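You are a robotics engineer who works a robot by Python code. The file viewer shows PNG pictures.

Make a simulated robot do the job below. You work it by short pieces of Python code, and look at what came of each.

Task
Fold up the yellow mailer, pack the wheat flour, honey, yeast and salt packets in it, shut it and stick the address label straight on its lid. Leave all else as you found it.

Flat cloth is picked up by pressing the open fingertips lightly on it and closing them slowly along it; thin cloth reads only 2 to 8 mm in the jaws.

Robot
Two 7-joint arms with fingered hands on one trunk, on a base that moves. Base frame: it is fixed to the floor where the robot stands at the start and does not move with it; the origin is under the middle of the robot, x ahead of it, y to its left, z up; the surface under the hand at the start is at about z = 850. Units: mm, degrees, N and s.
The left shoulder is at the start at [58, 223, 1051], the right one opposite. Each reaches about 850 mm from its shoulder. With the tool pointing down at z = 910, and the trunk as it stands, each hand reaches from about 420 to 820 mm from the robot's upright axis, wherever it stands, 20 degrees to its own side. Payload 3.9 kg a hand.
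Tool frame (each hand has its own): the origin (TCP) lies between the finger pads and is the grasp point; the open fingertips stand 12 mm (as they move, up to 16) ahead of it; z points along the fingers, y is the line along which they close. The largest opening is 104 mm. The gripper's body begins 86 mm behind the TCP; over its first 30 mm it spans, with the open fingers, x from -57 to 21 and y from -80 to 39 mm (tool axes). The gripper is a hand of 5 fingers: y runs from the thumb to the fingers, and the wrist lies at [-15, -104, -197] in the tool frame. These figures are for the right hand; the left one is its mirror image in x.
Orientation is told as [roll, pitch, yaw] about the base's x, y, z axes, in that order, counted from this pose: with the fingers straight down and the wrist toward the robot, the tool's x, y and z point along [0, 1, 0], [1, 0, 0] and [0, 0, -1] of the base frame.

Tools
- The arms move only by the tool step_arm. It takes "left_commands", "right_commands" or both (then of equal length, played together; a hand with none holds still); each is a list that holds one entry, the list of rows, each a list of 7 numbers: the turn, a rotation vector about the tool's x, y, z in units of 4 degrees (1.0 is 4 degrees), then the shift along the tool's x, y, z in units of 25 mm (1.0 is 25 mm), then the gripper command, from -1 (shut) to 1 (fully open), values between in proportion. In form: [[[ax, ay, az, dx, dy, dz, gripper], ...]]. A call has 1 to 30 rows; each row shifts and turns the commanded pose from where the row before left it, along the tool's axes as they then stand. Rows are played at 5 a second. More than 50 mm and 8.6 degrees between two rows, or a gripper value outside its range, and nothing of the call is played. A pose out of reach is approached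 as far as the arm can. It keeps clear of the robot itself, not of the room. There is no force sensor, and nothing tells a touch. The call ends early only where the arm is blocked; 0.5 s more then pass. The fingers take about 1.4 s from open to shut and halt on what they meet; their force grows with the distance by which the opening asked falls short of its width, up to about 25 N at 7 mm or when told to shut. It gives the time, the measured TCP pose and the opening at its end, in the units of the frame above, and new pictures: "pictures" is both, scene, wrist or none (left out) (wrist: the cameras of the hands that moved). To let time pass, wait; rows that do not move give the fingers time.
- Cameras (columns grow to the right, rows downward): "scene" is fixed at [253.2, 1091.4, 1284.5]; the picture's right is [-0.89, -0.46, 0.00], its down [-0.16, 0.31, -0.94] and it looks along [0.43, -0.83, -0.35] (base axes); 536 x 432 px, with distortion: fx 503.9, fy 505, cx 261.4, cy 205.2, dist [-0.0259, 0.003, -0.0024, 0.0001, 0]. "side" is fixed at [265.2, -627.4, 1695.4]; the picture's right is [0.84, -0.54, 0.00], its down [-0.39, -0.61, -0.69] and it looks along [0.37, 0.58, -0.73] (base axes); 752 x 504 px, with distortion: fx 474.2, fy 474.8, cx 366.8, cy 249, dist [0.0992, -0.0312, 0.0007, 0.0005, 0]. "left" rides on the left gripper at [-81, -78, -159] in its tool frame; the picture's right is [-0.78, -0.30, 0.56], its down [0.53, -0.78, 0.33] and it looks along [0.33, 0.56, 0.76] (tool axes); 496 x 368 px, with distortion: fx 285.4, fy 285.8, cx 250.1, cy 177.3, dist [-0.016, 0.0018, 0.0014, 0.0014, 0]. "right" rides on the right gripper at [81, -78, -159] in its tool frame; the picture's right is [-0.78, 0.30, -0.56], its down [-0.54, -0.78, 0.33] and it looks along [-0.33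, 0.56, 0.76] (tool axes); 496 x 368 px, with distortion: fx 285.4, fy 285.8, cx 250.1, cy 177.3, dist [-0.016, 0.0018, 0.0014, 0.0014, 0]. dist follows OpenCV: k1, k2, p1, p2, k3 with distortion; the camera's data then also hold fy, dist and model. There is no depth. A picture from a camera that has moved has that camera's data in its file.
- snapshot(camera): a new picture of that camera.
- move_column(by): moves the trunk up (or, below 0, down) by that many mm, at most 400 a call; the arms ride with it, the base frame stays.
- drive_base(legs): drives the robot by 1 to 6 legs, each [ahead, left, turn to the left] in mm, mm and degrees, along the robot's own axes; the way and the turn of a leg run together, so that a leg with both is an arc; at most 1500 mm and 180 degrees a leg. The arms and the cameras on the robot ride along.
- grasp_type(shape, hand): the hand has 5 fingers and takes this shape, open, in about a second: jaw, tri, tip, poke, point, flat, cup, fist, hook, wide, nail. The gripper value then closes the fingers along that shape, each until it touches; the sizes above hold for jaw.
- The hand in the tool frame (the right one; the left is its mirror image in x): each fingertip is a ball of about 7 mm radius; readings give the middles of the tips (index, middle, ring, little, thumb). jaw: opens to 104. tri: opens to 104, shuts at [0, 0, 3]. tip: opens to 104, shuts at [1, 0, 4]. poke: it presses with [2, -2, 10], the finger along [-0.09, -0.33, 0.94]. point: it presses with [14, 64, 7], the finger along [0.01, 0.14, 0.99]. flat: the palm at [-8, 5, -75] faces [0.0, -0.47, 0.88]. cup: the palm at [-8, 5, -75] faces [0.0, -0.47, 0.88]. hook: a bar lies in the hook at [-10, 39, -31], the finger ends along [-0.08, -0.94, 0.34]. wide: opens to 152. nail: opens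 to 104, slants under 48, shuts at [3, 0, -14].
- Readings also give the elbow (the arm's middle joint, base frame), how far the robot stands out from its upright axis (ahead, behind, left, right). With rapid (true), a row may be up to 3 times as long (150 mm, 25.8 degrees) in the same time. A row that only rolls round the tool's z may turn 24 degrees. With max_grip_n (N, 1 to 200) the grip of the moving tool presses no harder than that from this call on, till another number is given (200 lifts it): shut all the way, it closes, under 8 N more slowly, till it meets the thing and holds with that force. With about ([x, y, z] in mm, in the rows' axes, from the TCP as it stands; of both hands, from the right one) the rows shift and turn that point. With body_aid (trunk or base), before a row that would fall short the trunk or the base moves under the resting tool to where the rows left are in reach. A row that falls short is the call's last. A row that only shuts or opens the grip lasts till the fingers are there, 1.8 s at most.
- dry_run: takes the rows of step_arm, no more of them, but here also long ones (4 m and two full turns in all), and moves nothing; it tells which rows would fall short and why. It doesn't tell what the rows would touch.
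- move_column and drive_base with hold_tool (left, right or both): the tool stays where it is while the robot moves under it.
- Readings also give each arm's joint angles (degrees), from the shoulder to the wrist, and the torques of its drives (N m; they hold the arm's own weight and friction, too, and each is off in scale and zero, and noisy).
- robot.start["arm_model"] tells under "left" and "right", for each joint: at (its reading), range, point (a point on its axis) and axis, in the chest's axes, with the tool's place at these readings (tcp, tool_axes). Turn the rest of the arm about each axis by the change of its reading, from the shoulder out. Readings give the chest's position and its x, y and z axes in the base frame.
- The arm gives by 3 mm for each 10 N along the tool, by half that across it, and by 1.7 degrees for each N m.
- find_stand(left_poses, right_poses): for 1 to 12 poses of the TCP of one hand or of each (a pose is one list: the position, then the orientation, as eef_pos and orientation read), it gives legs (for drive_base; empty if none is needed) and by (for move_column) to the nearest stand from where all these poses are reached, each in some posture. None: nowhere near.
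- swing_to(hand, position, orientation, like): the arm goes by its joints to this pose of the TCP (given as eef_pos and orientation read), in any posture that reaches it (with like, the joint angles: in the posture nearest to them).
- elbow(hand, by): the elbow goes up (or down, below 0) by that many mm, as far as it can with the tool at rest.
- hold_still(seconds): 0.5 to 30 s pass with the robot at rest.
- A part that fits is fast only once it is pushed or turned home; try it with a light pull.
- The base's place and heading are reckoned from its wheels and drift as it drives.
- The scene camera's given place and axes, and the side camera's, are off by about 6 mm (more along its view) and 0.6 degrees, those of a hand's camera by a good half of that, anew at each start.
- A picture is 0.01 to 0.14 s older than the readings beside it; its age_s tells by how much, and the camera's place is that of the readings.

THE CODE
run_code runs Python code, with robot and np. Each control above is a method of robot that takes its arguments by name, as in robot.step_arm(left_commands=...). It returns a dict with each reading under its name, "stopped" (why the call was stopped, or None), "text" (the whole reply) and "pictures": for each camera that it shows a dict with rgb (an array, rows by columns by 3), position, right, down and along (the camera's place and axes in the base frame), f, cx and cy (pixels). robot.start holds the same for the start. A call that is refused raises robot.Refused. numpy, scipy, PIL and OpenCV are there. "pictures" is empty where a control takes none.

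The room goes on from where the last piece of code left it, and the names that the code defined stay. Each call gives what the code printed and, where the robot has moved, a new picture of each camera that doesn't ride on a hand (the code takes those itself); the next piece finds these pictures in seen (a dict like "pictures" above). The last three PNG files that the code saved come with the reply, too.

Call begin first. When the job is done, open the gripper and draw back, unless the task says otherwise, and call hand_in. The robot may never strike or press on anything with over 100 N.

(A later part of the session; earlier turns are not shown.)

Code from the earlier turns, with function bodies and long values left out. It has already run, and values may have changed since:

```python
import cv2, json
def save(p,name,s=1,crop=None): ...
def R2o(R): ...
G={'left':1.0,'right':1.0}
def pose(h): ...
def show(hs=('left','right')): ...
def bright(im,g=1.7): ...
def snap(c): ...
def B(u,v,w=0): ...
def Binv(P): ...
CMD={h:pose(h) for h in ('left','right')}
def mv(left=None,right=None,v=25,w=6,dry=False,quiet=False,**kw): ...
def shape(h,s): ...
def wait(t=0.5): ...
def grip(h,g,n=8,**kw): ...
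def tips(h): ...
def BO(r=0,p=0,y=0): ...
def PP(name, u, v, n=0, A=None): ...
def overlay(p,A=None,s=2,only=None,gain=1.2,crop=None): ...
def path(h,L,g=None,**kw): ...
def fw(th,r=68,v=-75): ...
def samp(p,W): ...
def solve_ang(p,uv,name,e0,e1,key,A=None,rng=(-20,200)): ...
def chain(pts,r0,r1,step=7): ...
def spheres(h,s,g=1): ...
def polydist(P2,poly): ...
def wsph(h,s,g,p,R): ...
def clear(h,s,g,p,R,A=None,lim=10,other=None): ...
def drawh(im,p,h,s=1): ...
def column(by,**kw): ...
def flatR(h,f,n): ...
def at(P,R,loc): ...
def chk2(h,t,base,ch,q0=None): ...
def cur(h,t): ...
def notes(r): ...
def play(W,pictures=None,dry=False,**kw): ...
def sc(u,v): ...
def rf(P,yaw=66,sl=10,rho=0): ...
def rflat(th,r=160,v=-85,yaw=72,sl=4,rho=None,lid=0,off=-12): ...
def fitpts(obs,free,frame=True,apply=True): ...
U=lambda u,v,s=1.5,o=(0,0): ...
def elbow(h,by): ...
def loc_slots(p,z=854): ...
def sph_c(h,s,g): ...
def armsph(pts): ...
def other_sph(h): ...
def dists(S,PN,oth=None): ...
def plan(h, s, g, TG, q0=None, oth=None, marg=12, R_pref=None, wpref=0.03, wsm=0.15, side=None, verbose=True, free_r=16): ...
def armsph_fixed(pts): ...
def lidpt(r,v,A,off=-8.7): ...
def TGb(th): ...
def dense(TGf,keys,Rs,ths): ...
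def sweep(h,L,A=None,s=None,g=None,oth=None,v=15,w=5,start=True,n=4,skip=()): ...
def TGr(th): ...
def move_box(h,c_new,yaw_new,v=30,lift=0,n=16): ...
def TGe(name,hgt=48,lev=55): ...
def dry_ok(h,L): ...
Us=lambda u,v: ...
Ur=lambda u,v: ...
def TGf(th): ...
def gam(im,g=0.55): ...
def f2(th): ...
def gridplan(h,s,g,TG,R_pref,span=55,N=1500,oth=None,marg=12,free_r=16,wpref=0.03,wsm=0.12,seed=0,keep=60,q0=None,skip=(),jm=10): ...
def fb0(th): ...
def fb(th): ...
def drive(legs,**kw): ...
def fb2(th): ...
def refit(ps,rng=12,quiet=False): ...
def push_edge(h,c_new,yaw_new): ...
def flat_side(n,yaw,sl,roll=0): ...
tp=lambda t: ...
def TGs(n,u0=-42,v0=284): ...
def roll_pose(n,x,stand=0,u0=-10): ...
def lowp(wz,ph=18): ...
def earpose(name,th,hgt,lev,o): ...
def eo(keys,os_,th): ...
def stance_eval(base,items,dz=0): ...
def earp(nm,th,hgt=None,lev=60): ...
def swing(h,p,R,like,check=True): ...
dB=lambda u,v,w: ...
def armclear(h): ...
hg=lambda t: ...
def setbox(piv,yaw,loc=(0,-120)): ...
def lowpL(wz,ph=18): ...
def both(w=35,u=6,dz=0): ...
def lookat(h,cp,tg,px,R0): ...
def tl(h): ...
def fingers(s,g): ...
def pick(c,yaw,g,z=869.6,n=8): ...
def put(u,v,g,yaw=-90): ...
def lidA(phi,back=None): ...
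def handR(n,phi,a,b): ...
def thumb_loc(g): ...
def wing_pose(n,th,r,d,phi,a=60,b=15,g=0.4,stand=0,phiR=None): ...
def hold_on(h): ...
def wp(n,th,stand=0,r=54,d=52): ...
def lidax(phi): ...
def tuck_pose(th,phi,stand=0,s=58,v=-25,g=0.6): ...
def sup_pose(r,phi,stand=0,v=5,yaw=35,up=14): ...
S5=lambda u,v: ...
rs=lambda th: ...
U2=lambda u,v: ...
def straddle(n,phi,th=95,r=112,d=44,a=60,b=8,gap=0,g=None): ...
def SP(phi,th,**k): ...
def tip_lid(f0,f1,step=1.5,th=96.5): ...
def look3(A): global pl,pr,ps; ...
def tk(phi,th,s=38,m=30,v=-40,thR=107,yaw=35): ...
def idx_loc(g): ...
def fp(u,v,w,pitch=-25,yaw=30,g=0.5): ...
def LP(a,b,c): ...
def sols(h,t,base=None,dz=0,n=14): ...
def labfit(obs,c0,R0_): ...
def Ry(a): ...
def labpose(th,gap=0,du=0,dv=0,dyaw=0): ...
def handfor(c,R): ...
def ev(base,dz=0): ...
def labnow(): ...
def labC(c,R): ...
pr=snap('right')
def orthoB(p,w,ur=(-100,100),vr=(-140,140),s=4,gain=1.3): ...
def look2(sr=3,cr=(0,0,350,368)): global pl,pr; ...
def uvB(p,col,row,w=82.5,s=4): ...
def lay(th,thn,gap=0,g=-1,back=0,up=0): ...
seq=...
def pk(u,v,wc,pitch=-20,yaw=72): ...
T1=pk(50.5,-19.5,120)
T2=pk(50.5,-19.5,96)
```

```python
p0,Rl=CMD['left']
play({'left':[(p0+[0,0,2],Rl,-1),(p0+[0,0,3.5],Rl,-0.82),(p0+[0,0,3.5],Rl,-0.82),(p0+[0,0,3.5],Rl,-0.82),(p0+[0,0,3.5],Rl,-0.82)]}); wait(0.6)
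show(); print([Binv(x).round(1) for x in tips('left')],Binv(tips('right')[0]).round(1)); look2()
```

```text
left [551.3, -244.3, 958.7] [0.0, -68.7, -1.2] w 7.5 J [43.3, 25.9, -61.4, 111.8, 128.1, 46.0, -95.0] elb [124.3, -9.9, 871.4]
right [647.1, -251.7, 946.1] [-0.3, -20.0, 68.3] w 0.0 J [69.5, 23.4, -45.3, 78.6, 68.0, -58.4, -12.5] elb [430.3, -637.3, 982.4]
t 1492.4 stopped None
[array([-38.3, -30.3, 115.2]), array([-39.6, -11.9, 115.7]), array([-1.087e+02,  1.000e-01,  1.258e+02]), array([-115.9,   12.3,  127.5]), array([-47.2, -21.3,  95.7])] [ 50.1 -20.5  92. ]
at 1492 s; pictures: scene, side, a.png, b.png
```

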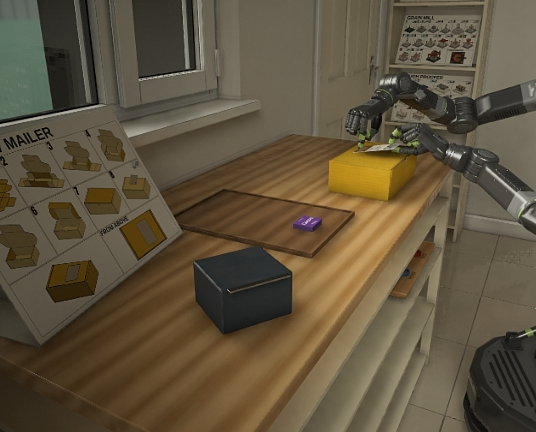

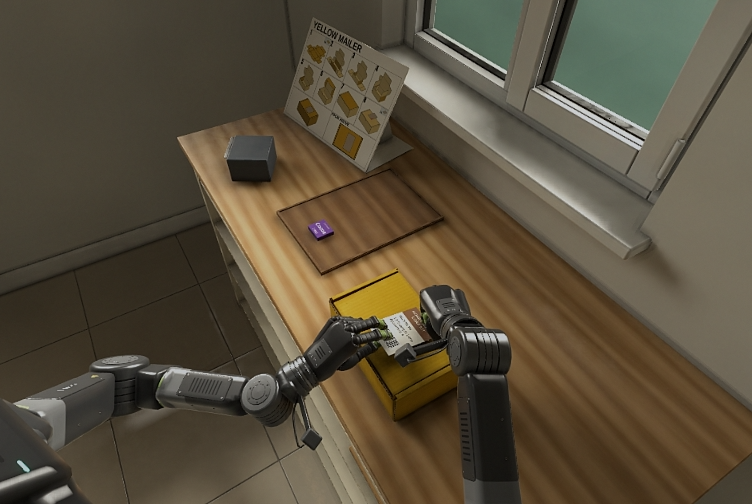

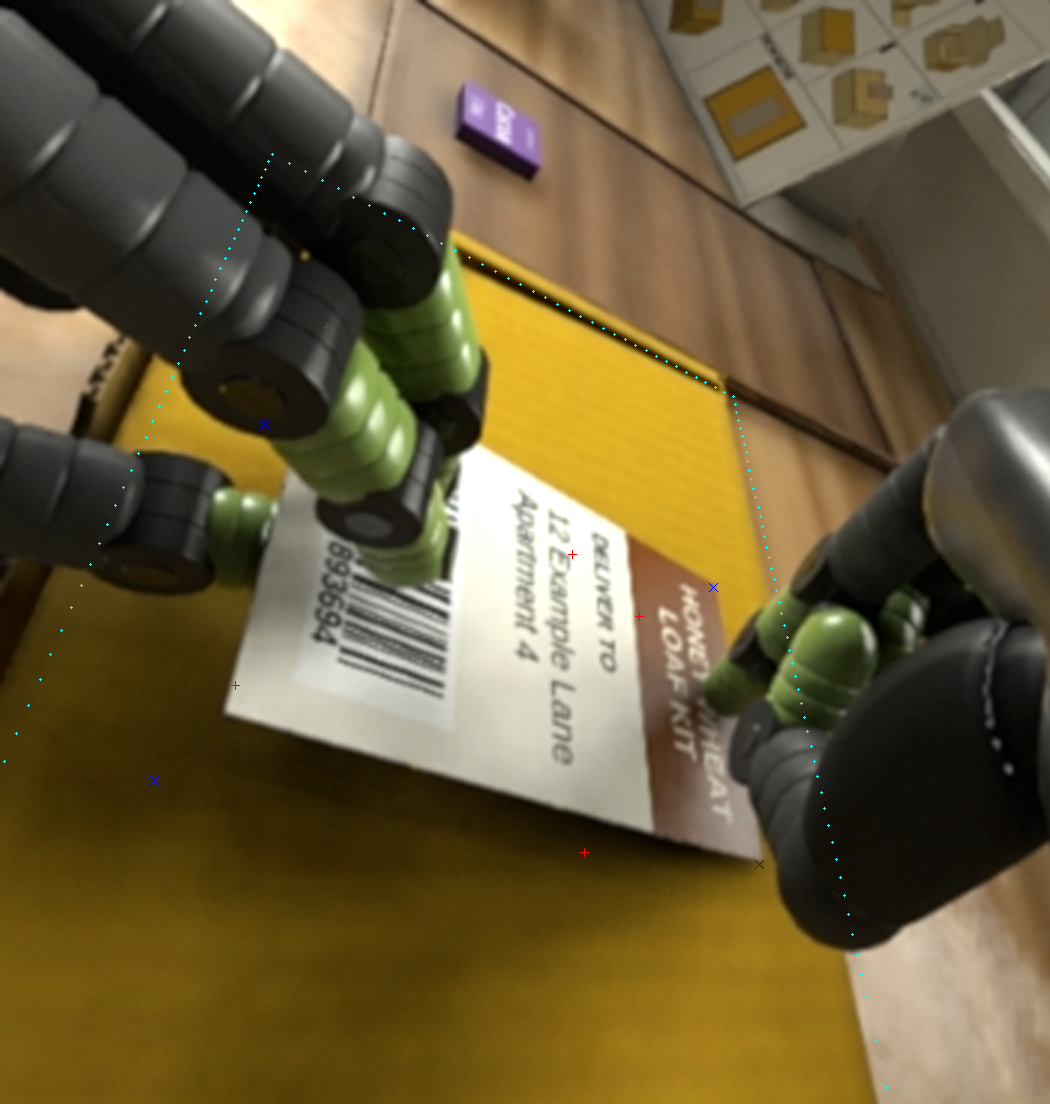

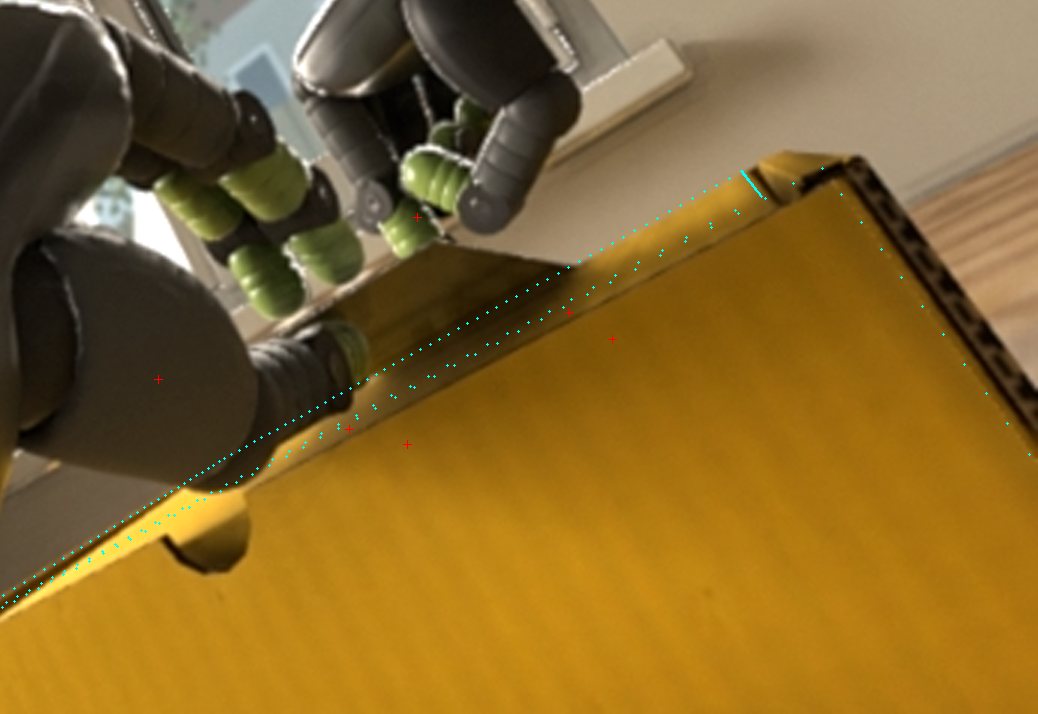

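```python
p1,Rl=CMD['left']; g=G['left']
Wl=[(p1+dB(-b,0,0),Rl,g) for b in np.linspace(2,12,6)]
play({'left':Wl}); wait(0.5); pr=snap('right'); save(cv2.resize(bright(pr['rgb'],1.1)[100:320,0:300],None,fx=3,fy=3,interpolation=cv2.INTER_CUBIC),'c.png')
Wl=[(p1+dB(-b,0,0),Rl,g) for b in np.linspace(13.5,27,10)]
play({'left':Wl}); wait(0.6); print(Binv(tips('right')[0]).round(1),(pose('right')[0]-CMD['right'][0]).round(1)); look2()
```

```text
[ 47.5 -19.8  90.8] [ 0.2 -1.4  1.4]
at 1498 s; pictures: scene, side, c.png, a.png, b.png
```

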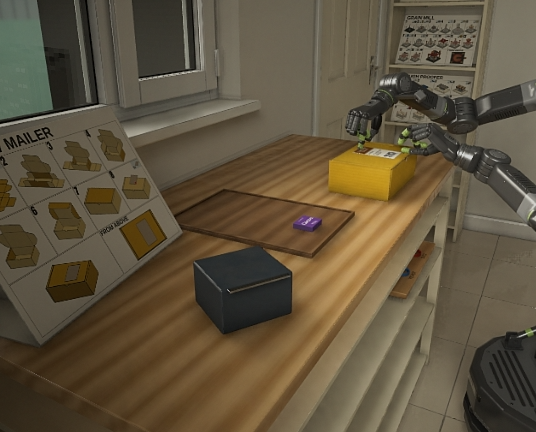

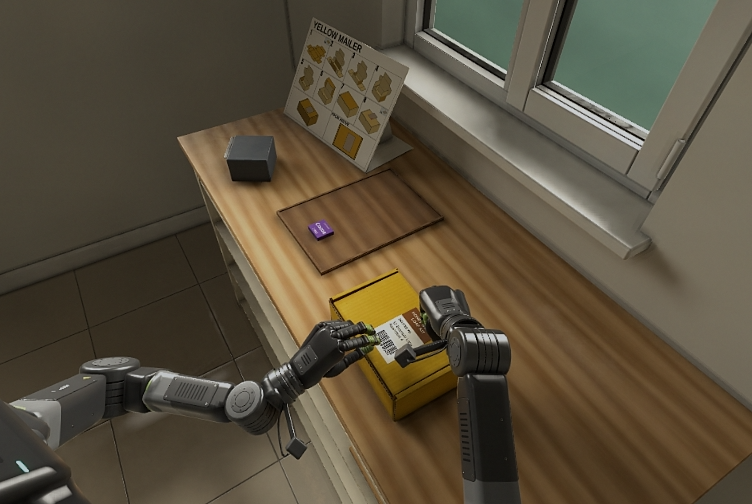

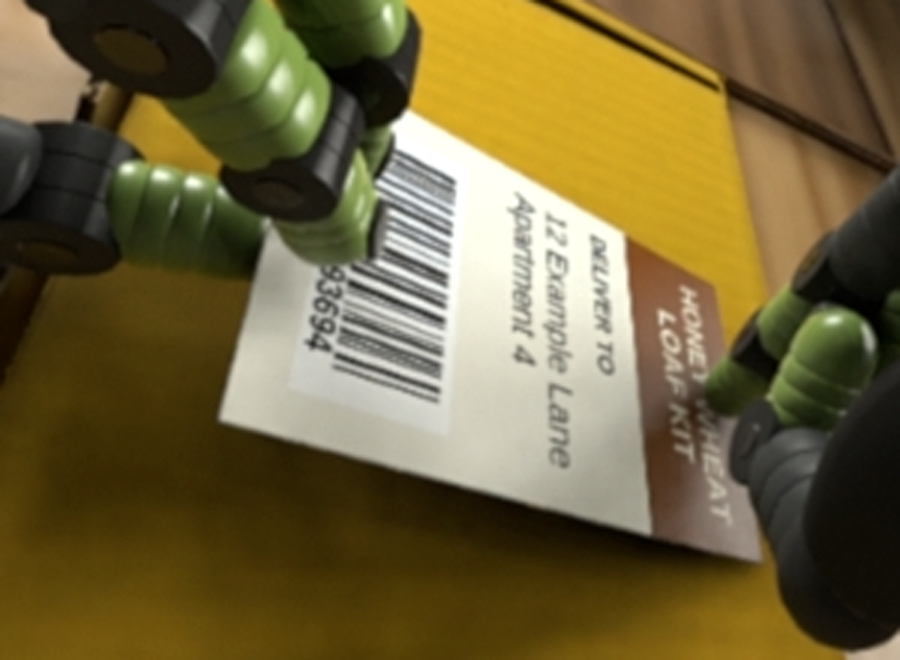

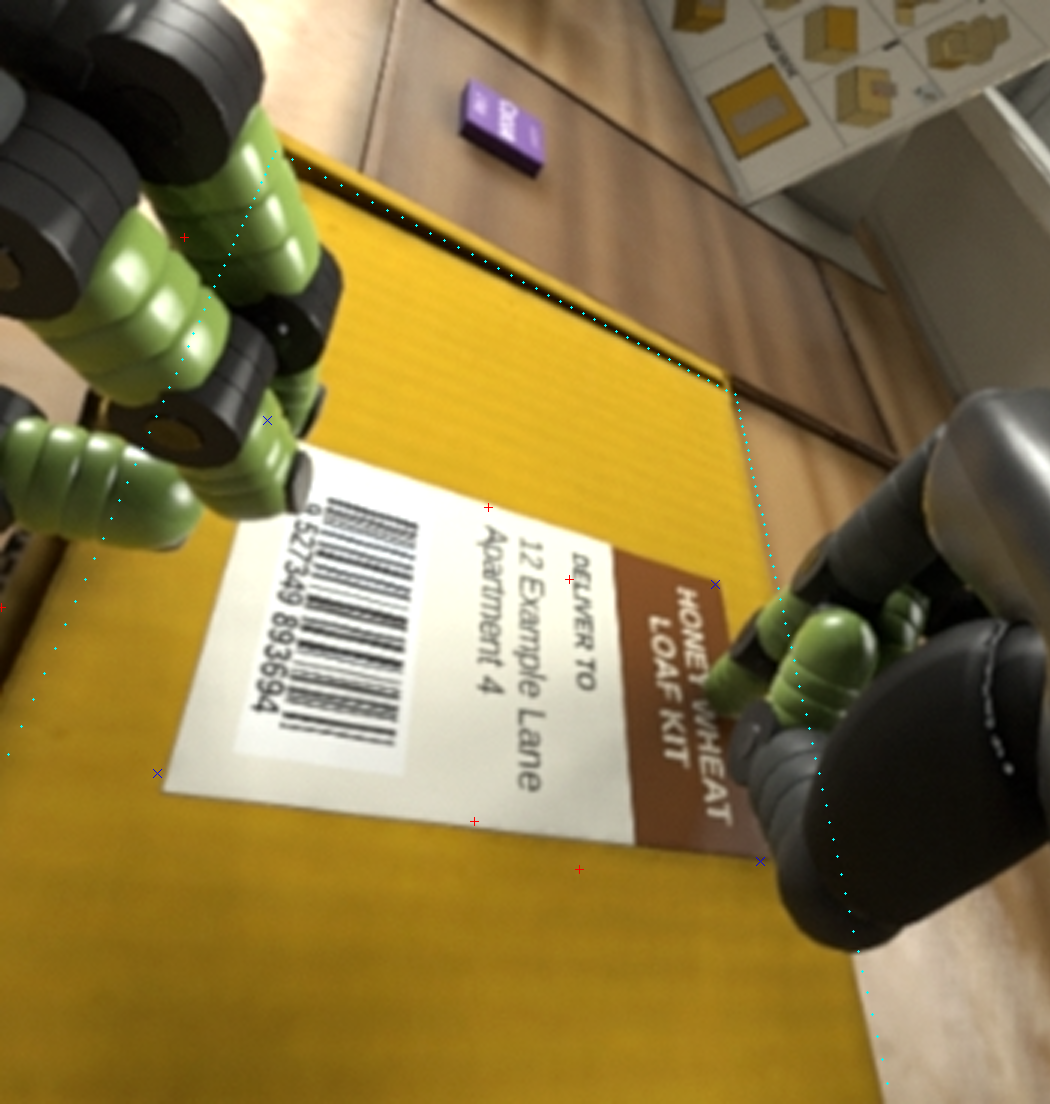

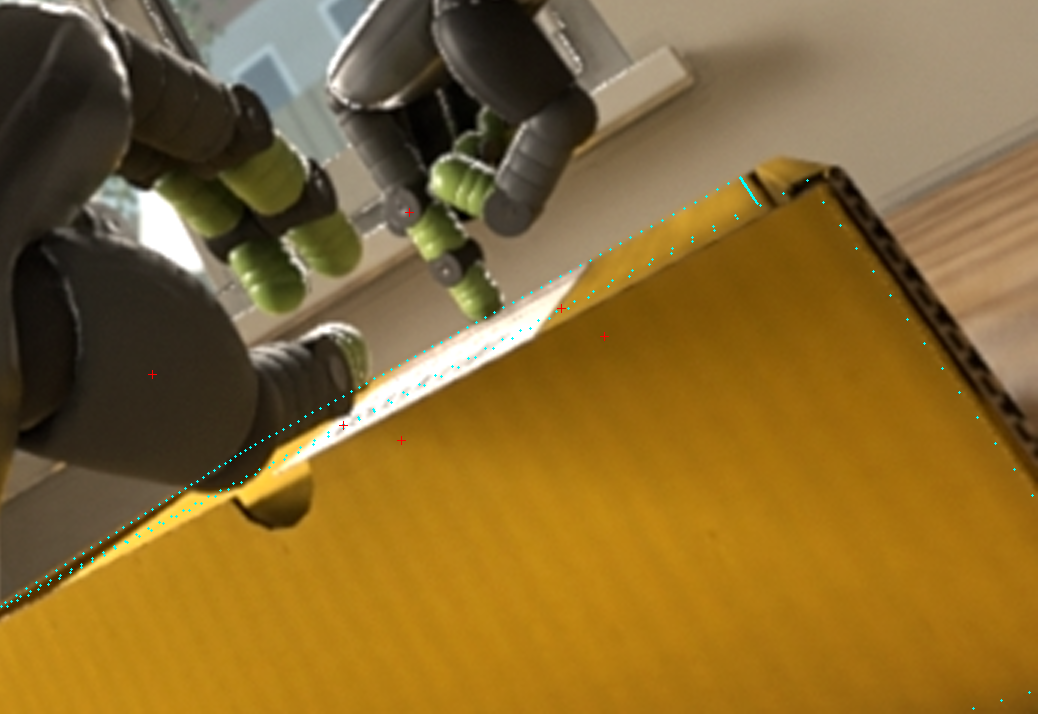

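```python
p1,Rl=CMD['left']
mv(left=(p1+dB(-15,0,25),Rl),v=8,quiet=True); mv(left=(p1+dB(-10,150,90),Rl),v=15,quiet=True)
mv(right=pk(48,-19,100),v=2,quiet=True)
tR=lookat('right',B(-20,-70,320),B(0,-19,82),(160,170),(0,-20,65)); print(R2o(tR[1]).round(),cur('right',tR)); sweep('right',[pk(48,-19,130),tR])
mv(right=pk(48,-19,130),v=10,quiet=True); mv(right=tR,v=12,w=4); wait(0.6); pr=snap('right'); show()
save(orthoB(pr,82.5,gain=1.0),'a.png'); save(cv2.resize(pr['rgb'],None,fx=2,fy=2,interpolation=cv2.INTER_CUBIC),'b.png')
```

```text
[ 4. 15. 66.] r [ 651. -291.  993.] e0/0 m32 q[100.  46. -78.  73.  93. -83.   0.] elb[ 509. -603. 1128.] wr[ 656. -351. 1208.]
sweep right [(22.5, 'lid', 'index', 0), (36.4, 'back', 'index', 0), (65.0, 'wR', 'index', 1), (67.9, 'iR', 'index', 1)]
  err right [ 2.  -1.2 -0.5] [ 0.1 -0.1  0.1]
left [524.8, -91.2, 1051.8] [-0.3, -68.9, -1.1] w 8.6 J [50.8, 51.7, -50.7, 120.5, 149.3, 35.5, -91.3] elb [56.8, 91.7, 962.7]
right [653.1, -292.1, 992.4] [4.1, 14.4, 65.9] w 0.0 J [93.5, 9.7, -53.8, 44.1, 71.6, -91.6, -15.4] elb [446.1, -549.0, 1102.5]
t 1508.5 stopped None
at 1509 s; pictures: scene, side, a.png, b.png
```

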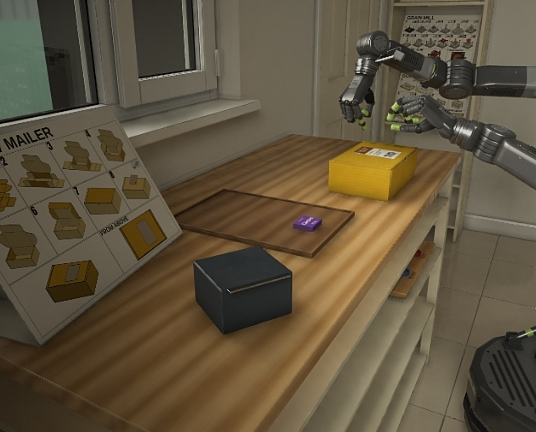

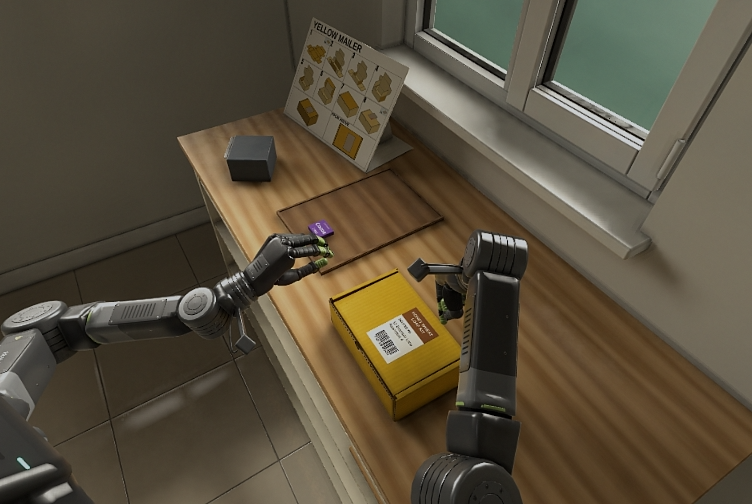

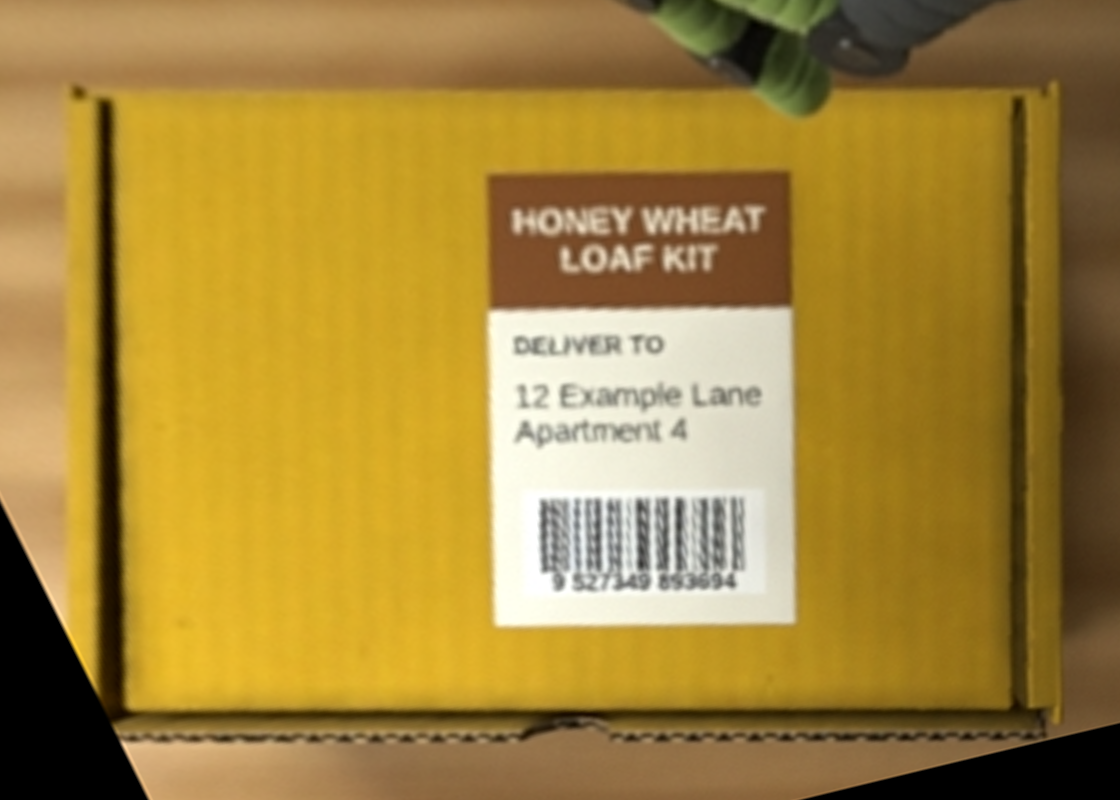

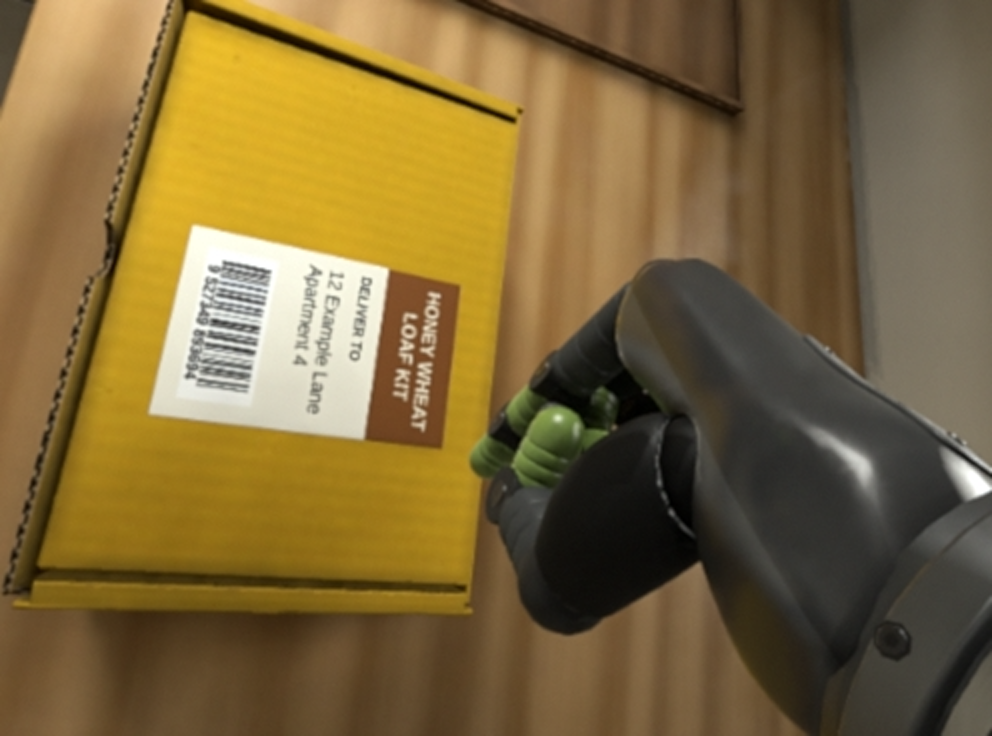

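```python
def surf(u): return 90.2+ (u/48)*1.0      # expected fingertip-centre height at first touch
def press(u,v,give=3.2,hold=1.2,first=False):
    mv(right=pk(u,v,surf(u)+9),v=15,w=4,quiet=True); mv(right=pk(u,v,surf(u)+2),v=3.5,quiet=True); wait(0.5)
    e0=(pose('right')[0]-CMD['right'][0])[2]; wc=surf(u)+2
    for i in range(6):
        e=(pose('right')[0]-CMD['right'][0])[2]-e0
        if e>=give-0.4: break
        wc-=min(3.0,max(1.0,give-e)); 
        if wc<surf(u)-7.5: break
        mv(right=pk(u,v,wc),v=1.5,quiet=True); wait(0.5)
    wait(hold); e=(pose('right')[0]-CMD['right'][0])[2]-e0
    print('press',u,v,'cmd',round(wc,1),'tip',Binv(tips('right')[0]).round(1),'give',round(e,1))
    mv(right=pk(u,v,surf(u)+9),v=3.5,quiet=True)
mv(right=pk(0,-20,125),v=12,w=4,quiet=True)
press(0,-20,give=3.6,hold=2.0)
pr=snap('right'); save(orthoB(pr,82.5,gain=1.0),'a.png')
```

```text
press 0 -20 cmd 85.2 tip [  1.5 -21.7  88.8] give 3.8
at 1521 s; pictures: scene, side, a.png
```

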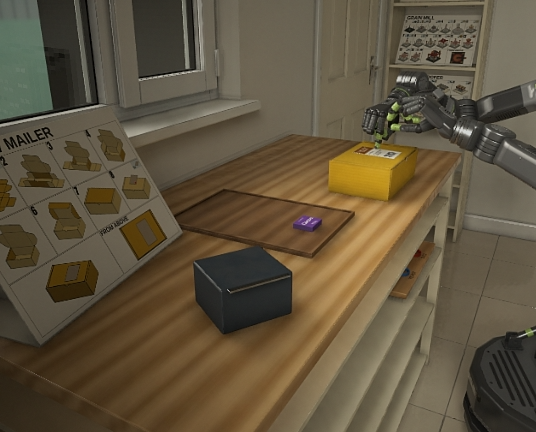

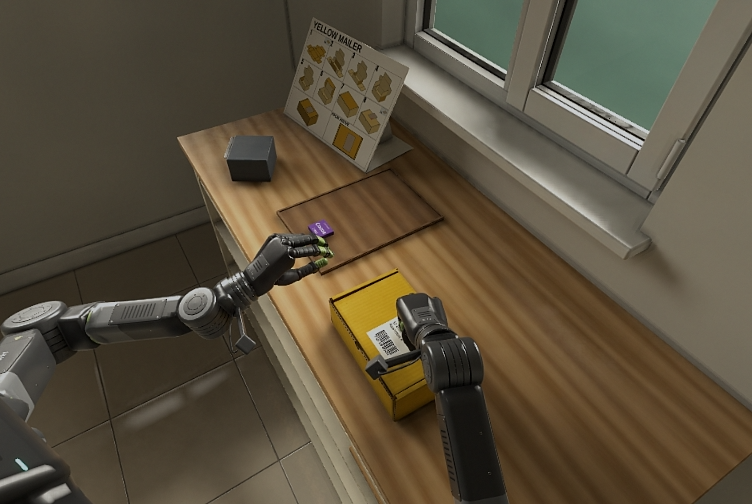

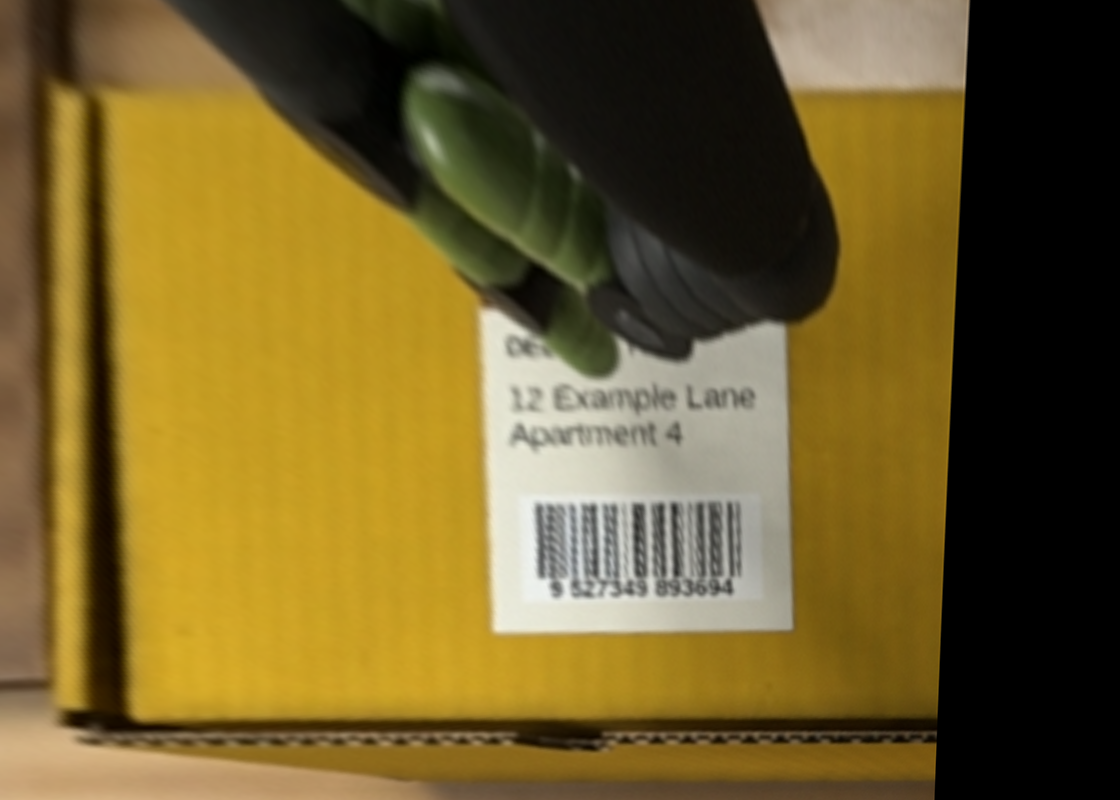

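```python
pts_=[(23,-20),(45,-20),(45,6),(45,-46),(0,-46),(-45,-46),(-45,-20),(-45,6),(0,6),(-23,-20)]
sweep('right',[pk(u,v,99) for u,v in pts_],n=3,skip=('lid','tuck'))
for u,v in pts_: press(u,v,give=3.0,hold=1.0)
mv(right=pk(-23,-20,130),v=10,quiet=True)
tR=lookat('right',B(-30,-70,345),B(0,-10,82),(160,180),(0,-20,65)); mv(right=tR,v=12,w=4); wait(0.6); pr=snap('right'); show()
save(orthoB(pr,82.5,gain=1.0),'a.png'); save(cv2.resize(pr['rgb'],None,fx=2,fy=2,interpolation=cv2.INTER_CUBIC),'b.png')
```

```text
sweep right [(30.0, 'back', 'index', 3), (30.4, 'front', 'index', 5), (39.5, 'wR', 'thumb', 3)]
press 23 -20 cmd 85.6 tip [ 23.8 -21.4  91.1] give 3.0
press 45 -20 cmd 88.1 tip [ 45.6 -21.7  91.7] give 3.5
press 45 6 cmd 87.9 tip [45.1  6.  91.1] give 2.8
press 45 -46 cmd 85.6 tip [ 45.5 -48.3  89.7] give 3.6
press 0 -46 cmd 84.2 tip [  0.  -46.   87.9] give 2.9
press -45 -46 cmd 83.0 tip [-44.1 -47.8  86.6] give 2.7
press -45 -20 cmd 81.7 tip [-43.8 -20.2  87.3] give 2.8
press -45 6 cmd 83.0 tip [-44.1   6.8  87.3] give 4.0
press 0 6 cmd 86.8 tip [-1.8  4.7 90. ] give 3.0
press -23 -20 cmd 84.7 tip [-22.4 -20.4  88. ] give 3.0
  err right [ 1.1 -0.7  0.2] [ 0.1  0.  -0. ]
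left [524.0, -91.4, 1051.1] [-0.3, -68.9, -1.1] w 8.6 J [50.8, 51.7, -50.7, 120.5, 149.3, 35.5, -91.3] elb [58.0, 94.0, 960.0]
right [647.6, -282.5, 1020.5] [4.0, 11.5, 65.0] w 0.0 J [95.2, 10.5, -53.6, 47.0, 73.0, -91.2, -12.2] elb [443.7, -552.1, 1116.3]
t 1604.4 stopped None
at 1604 s; pictures: scene, side, a.png, b.png
```

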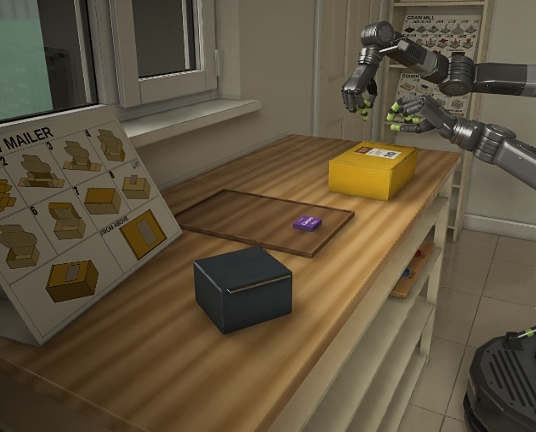

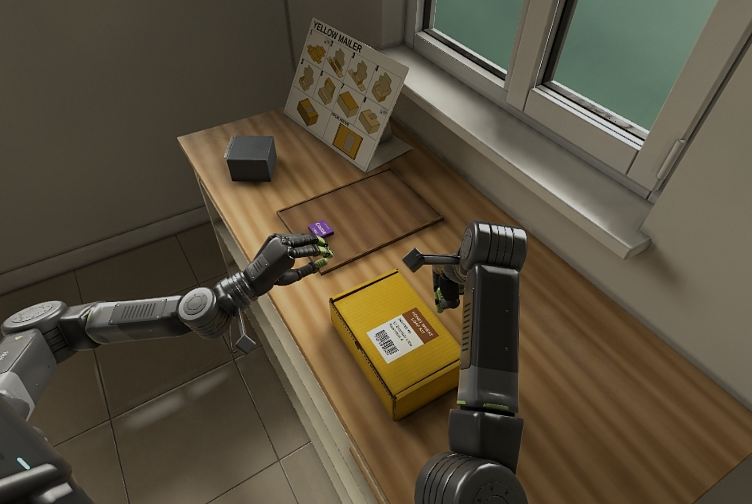

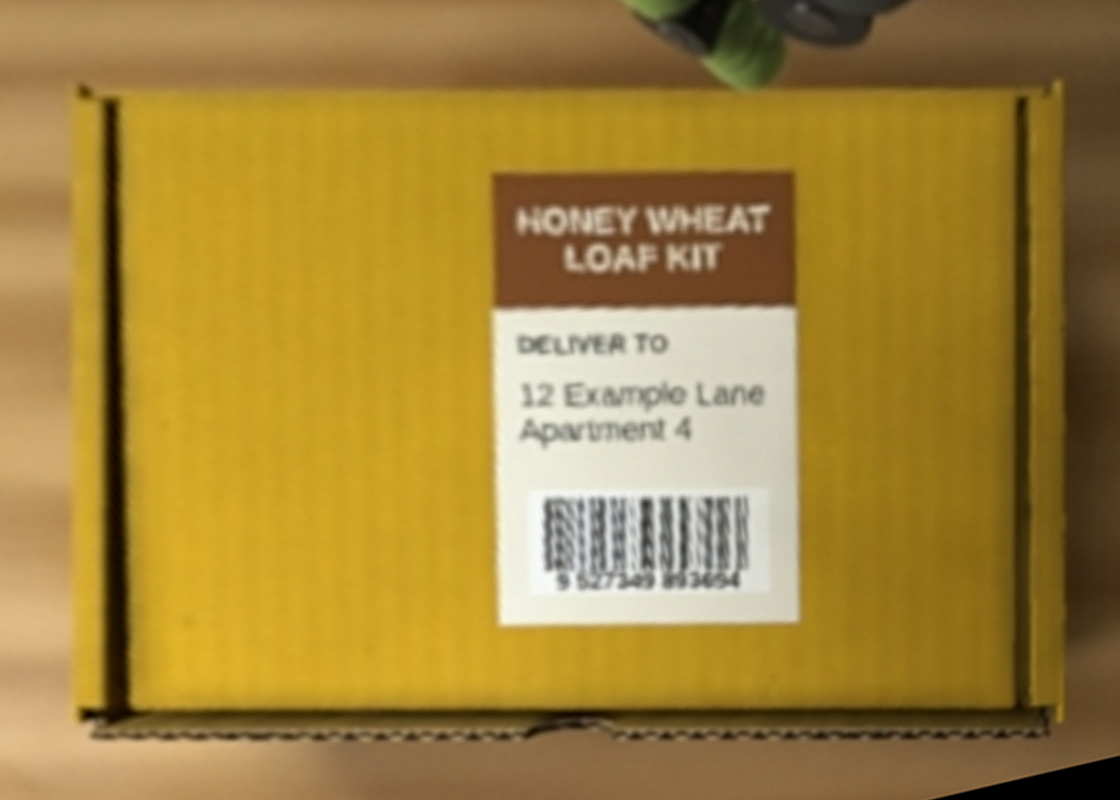

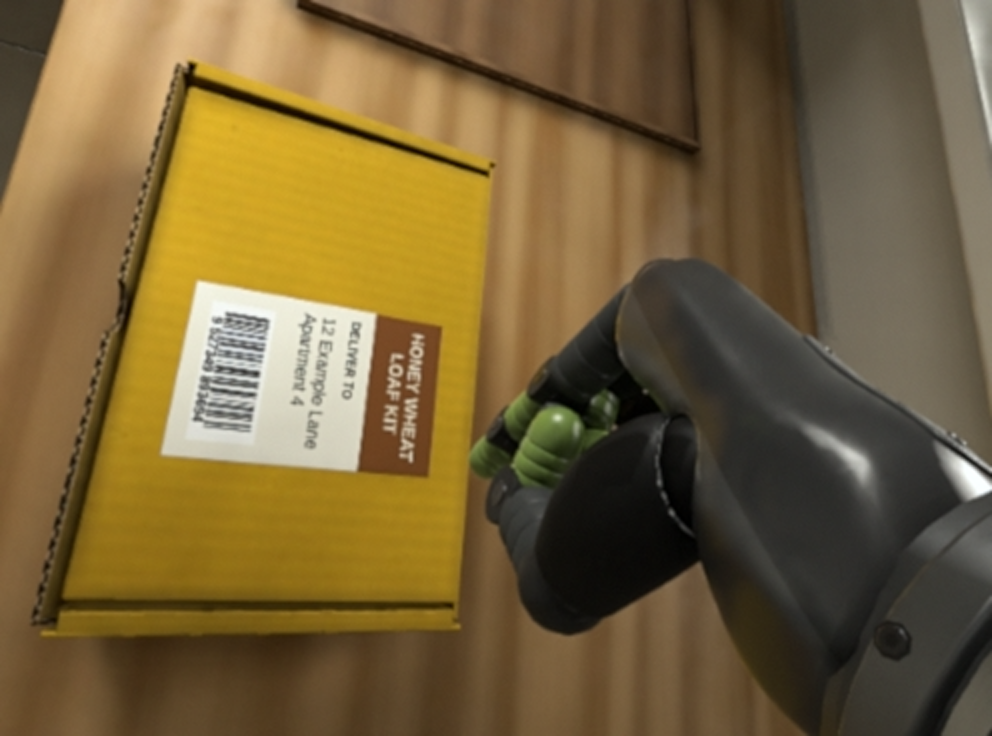

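```python
PRb=pr
mv(right=pk(0,-26,120),v=12,w=4,quiet=True); mv(right=pk(0,-26,93),v=5,quiet=True); wait(0.5); e0=(pose('right')[0]-CMD['right'][0]); print(e0.round(1))
for wc in (90.5,89,88):
    mv(right=pk(0,-26,wc),v=1.5,quiet=True); wait(0.5); e=(pose('right')[0]-CMD['right'][0])-e0; print(wc,e.round(1),Binv(tips('right')[0]).round(1))
    if e[2]>1.0: break
pa=snap('right')
mv(right=pk(0,-14,wc),v=1.5,quiet=True); wait(0.5); print(((pose('right')[0]-CMD['right'][0])-e0).round(1),Binv(tips('right')[0]).round(1))
pb=snap('right')
mv(right=pk(0,-14,100),v=3,quiet=True); mv(right=pk(0,-14,130),v=10,quiet=True); mv(right=tR,v=12,w=4); wait(0.6); pr=snap('right')
save(np.hstack([cv2.resize(p['rgb'][100:340,20:300],None,fx=2.5,fy=2.5,interpolation=cv2.INTER_CUBIC) for p in (pa,pb)]),'b.png')
save(orthoB(pr,82.5,gain=1.0),'a.png')
```

```text
[ 1.8 -0.3  0.5]
90.5 [0.3 0.2 0.9] [  1.9 -25.3  92. ]
89 [-1.5 -0.4 -0.1] [  0.1 -26.   89.5]
88 [-1.6 -0.2  1. ] [ -0.  -25.8  89.6]
[-0.2  0.6  1.5] [  1.8 -11.8  89.4]
  err right [ 0.4 -0.7  0.8] [-0.3 -0.1 -0.2]
at 1619 s; pictures: scene, side, b.png, a.png
```

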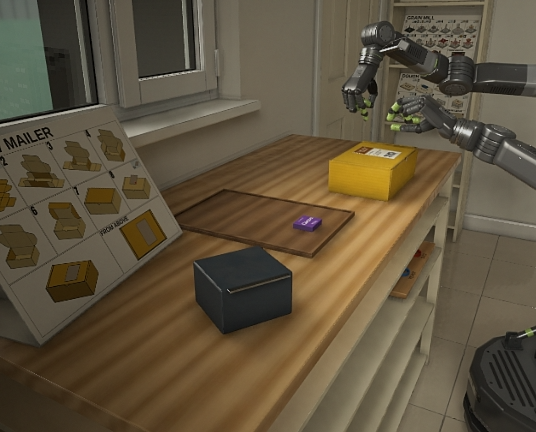

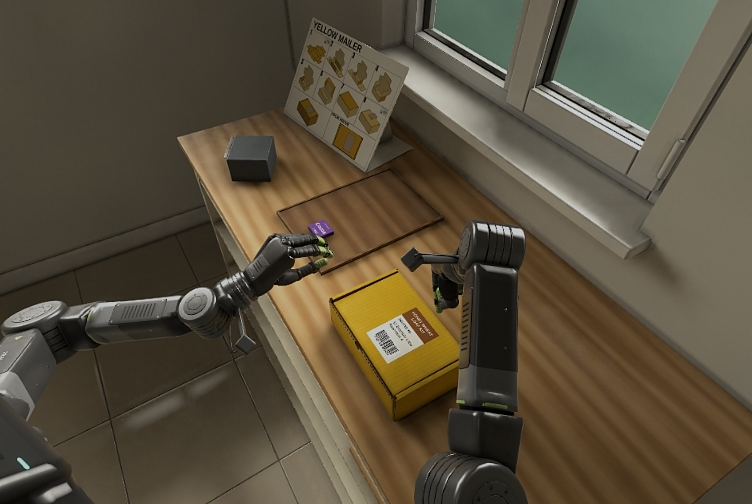

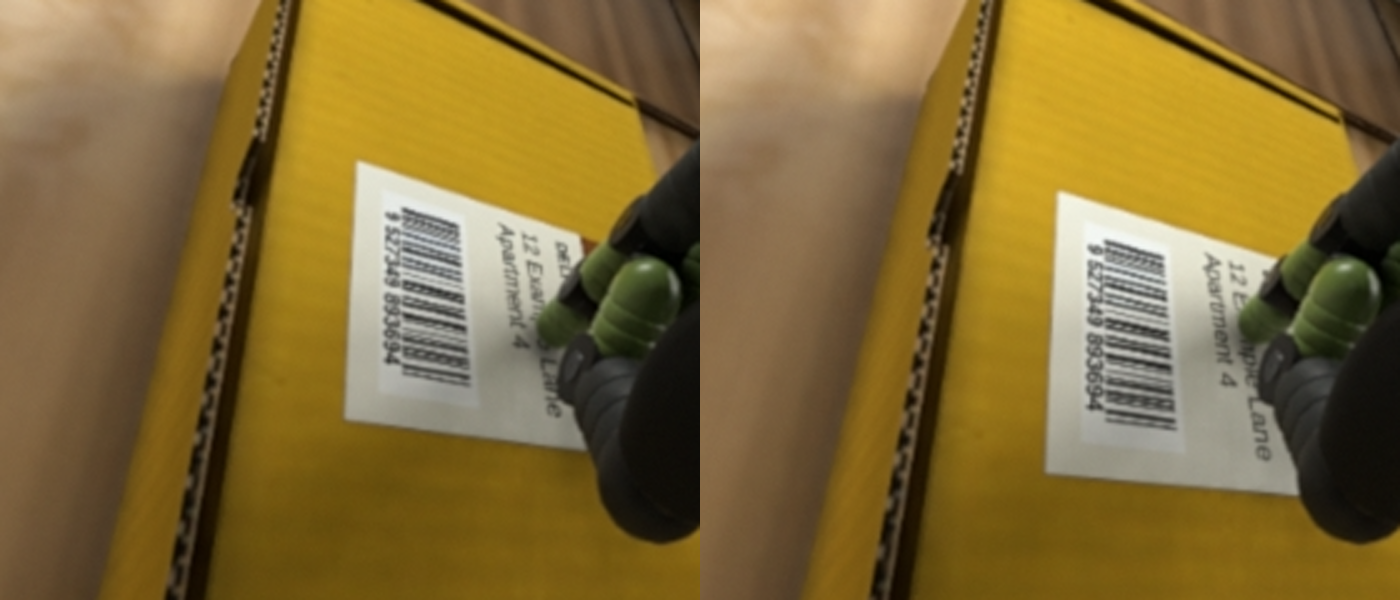

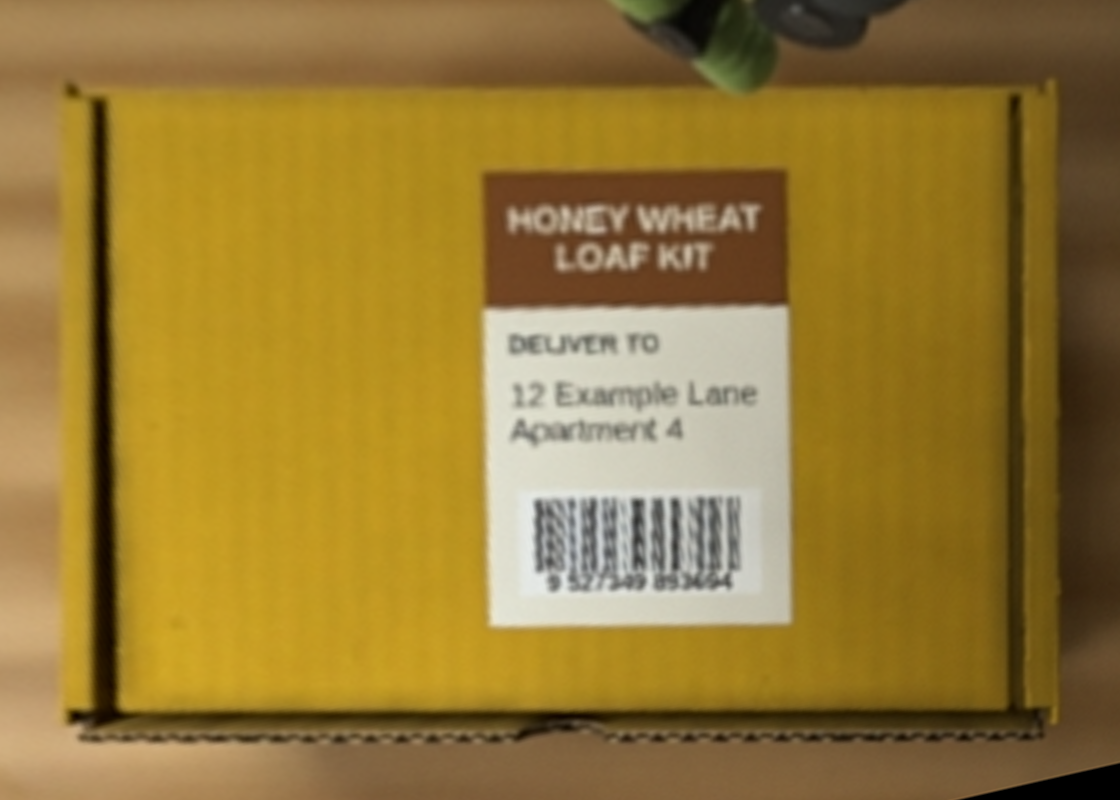

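```python
mv(right=([560,-480,1100],[0,-25,40]),left=([500,-20,1090],[0,-60,0]),v=15,w=4,quiet=True)
shape('right','jaw'); shape('left','jaw'); grip('right',1,6); grip('left',1,6); wait(5); show()
ps=snap('side'); pc=snap('scene'); S0p=robot.start['pictures']
save(np.vstack([cv2.resize(bright(p['rgb'],1.3)[0:440,150:560],None,fx=1.6,fy=1.6,interpolation=cv2.INTER_CUBIC) for p in (S0p['side'],ps)]),'a.png')
g0=cv2.cvtColor(np.ascontiguousarray(S0p['scene']['rgb']),cv2.COLOR_RGB2GRAY); g1=cv2.cvtColor(np.ascontiguousarray(pc['rgb']),cv2.COLOR_RGB2GRAY)
save(cv2.resize(bright(np.dstack([g0,g1,g1]),1.5),None,fx=2,fy=2,interpolation=cv2.INTER_CUBIC),'b.png')
save(cv2.resize(bright(ps['rgb'],1.3)[250:430,310:490],None,fx=5,fy=5,interpolation=cv2.INTER_CUBIC),'c.png')
```

```text
left [497.9, -19.4, 1090.9] [0.7, -60.2, -0.6] w 96.0 J [98.4, 71.2, -93.4, 121.2, 164.4, 32.3, -76.2] elb [5.3, 136.2, 1107.4]
right [560.7, -480.5, 1102.4] [0.0, -25.0, 39.8] w 102.3 J [72.1, 62.9, -31.6, 123.4, 67.9, -73.6, 30.9] elb [361.1, -839.4, 1057.1]
t 1633.1 stopped None
at 1633 s; pictures: scene, side, a.png, b.png, c.png
```

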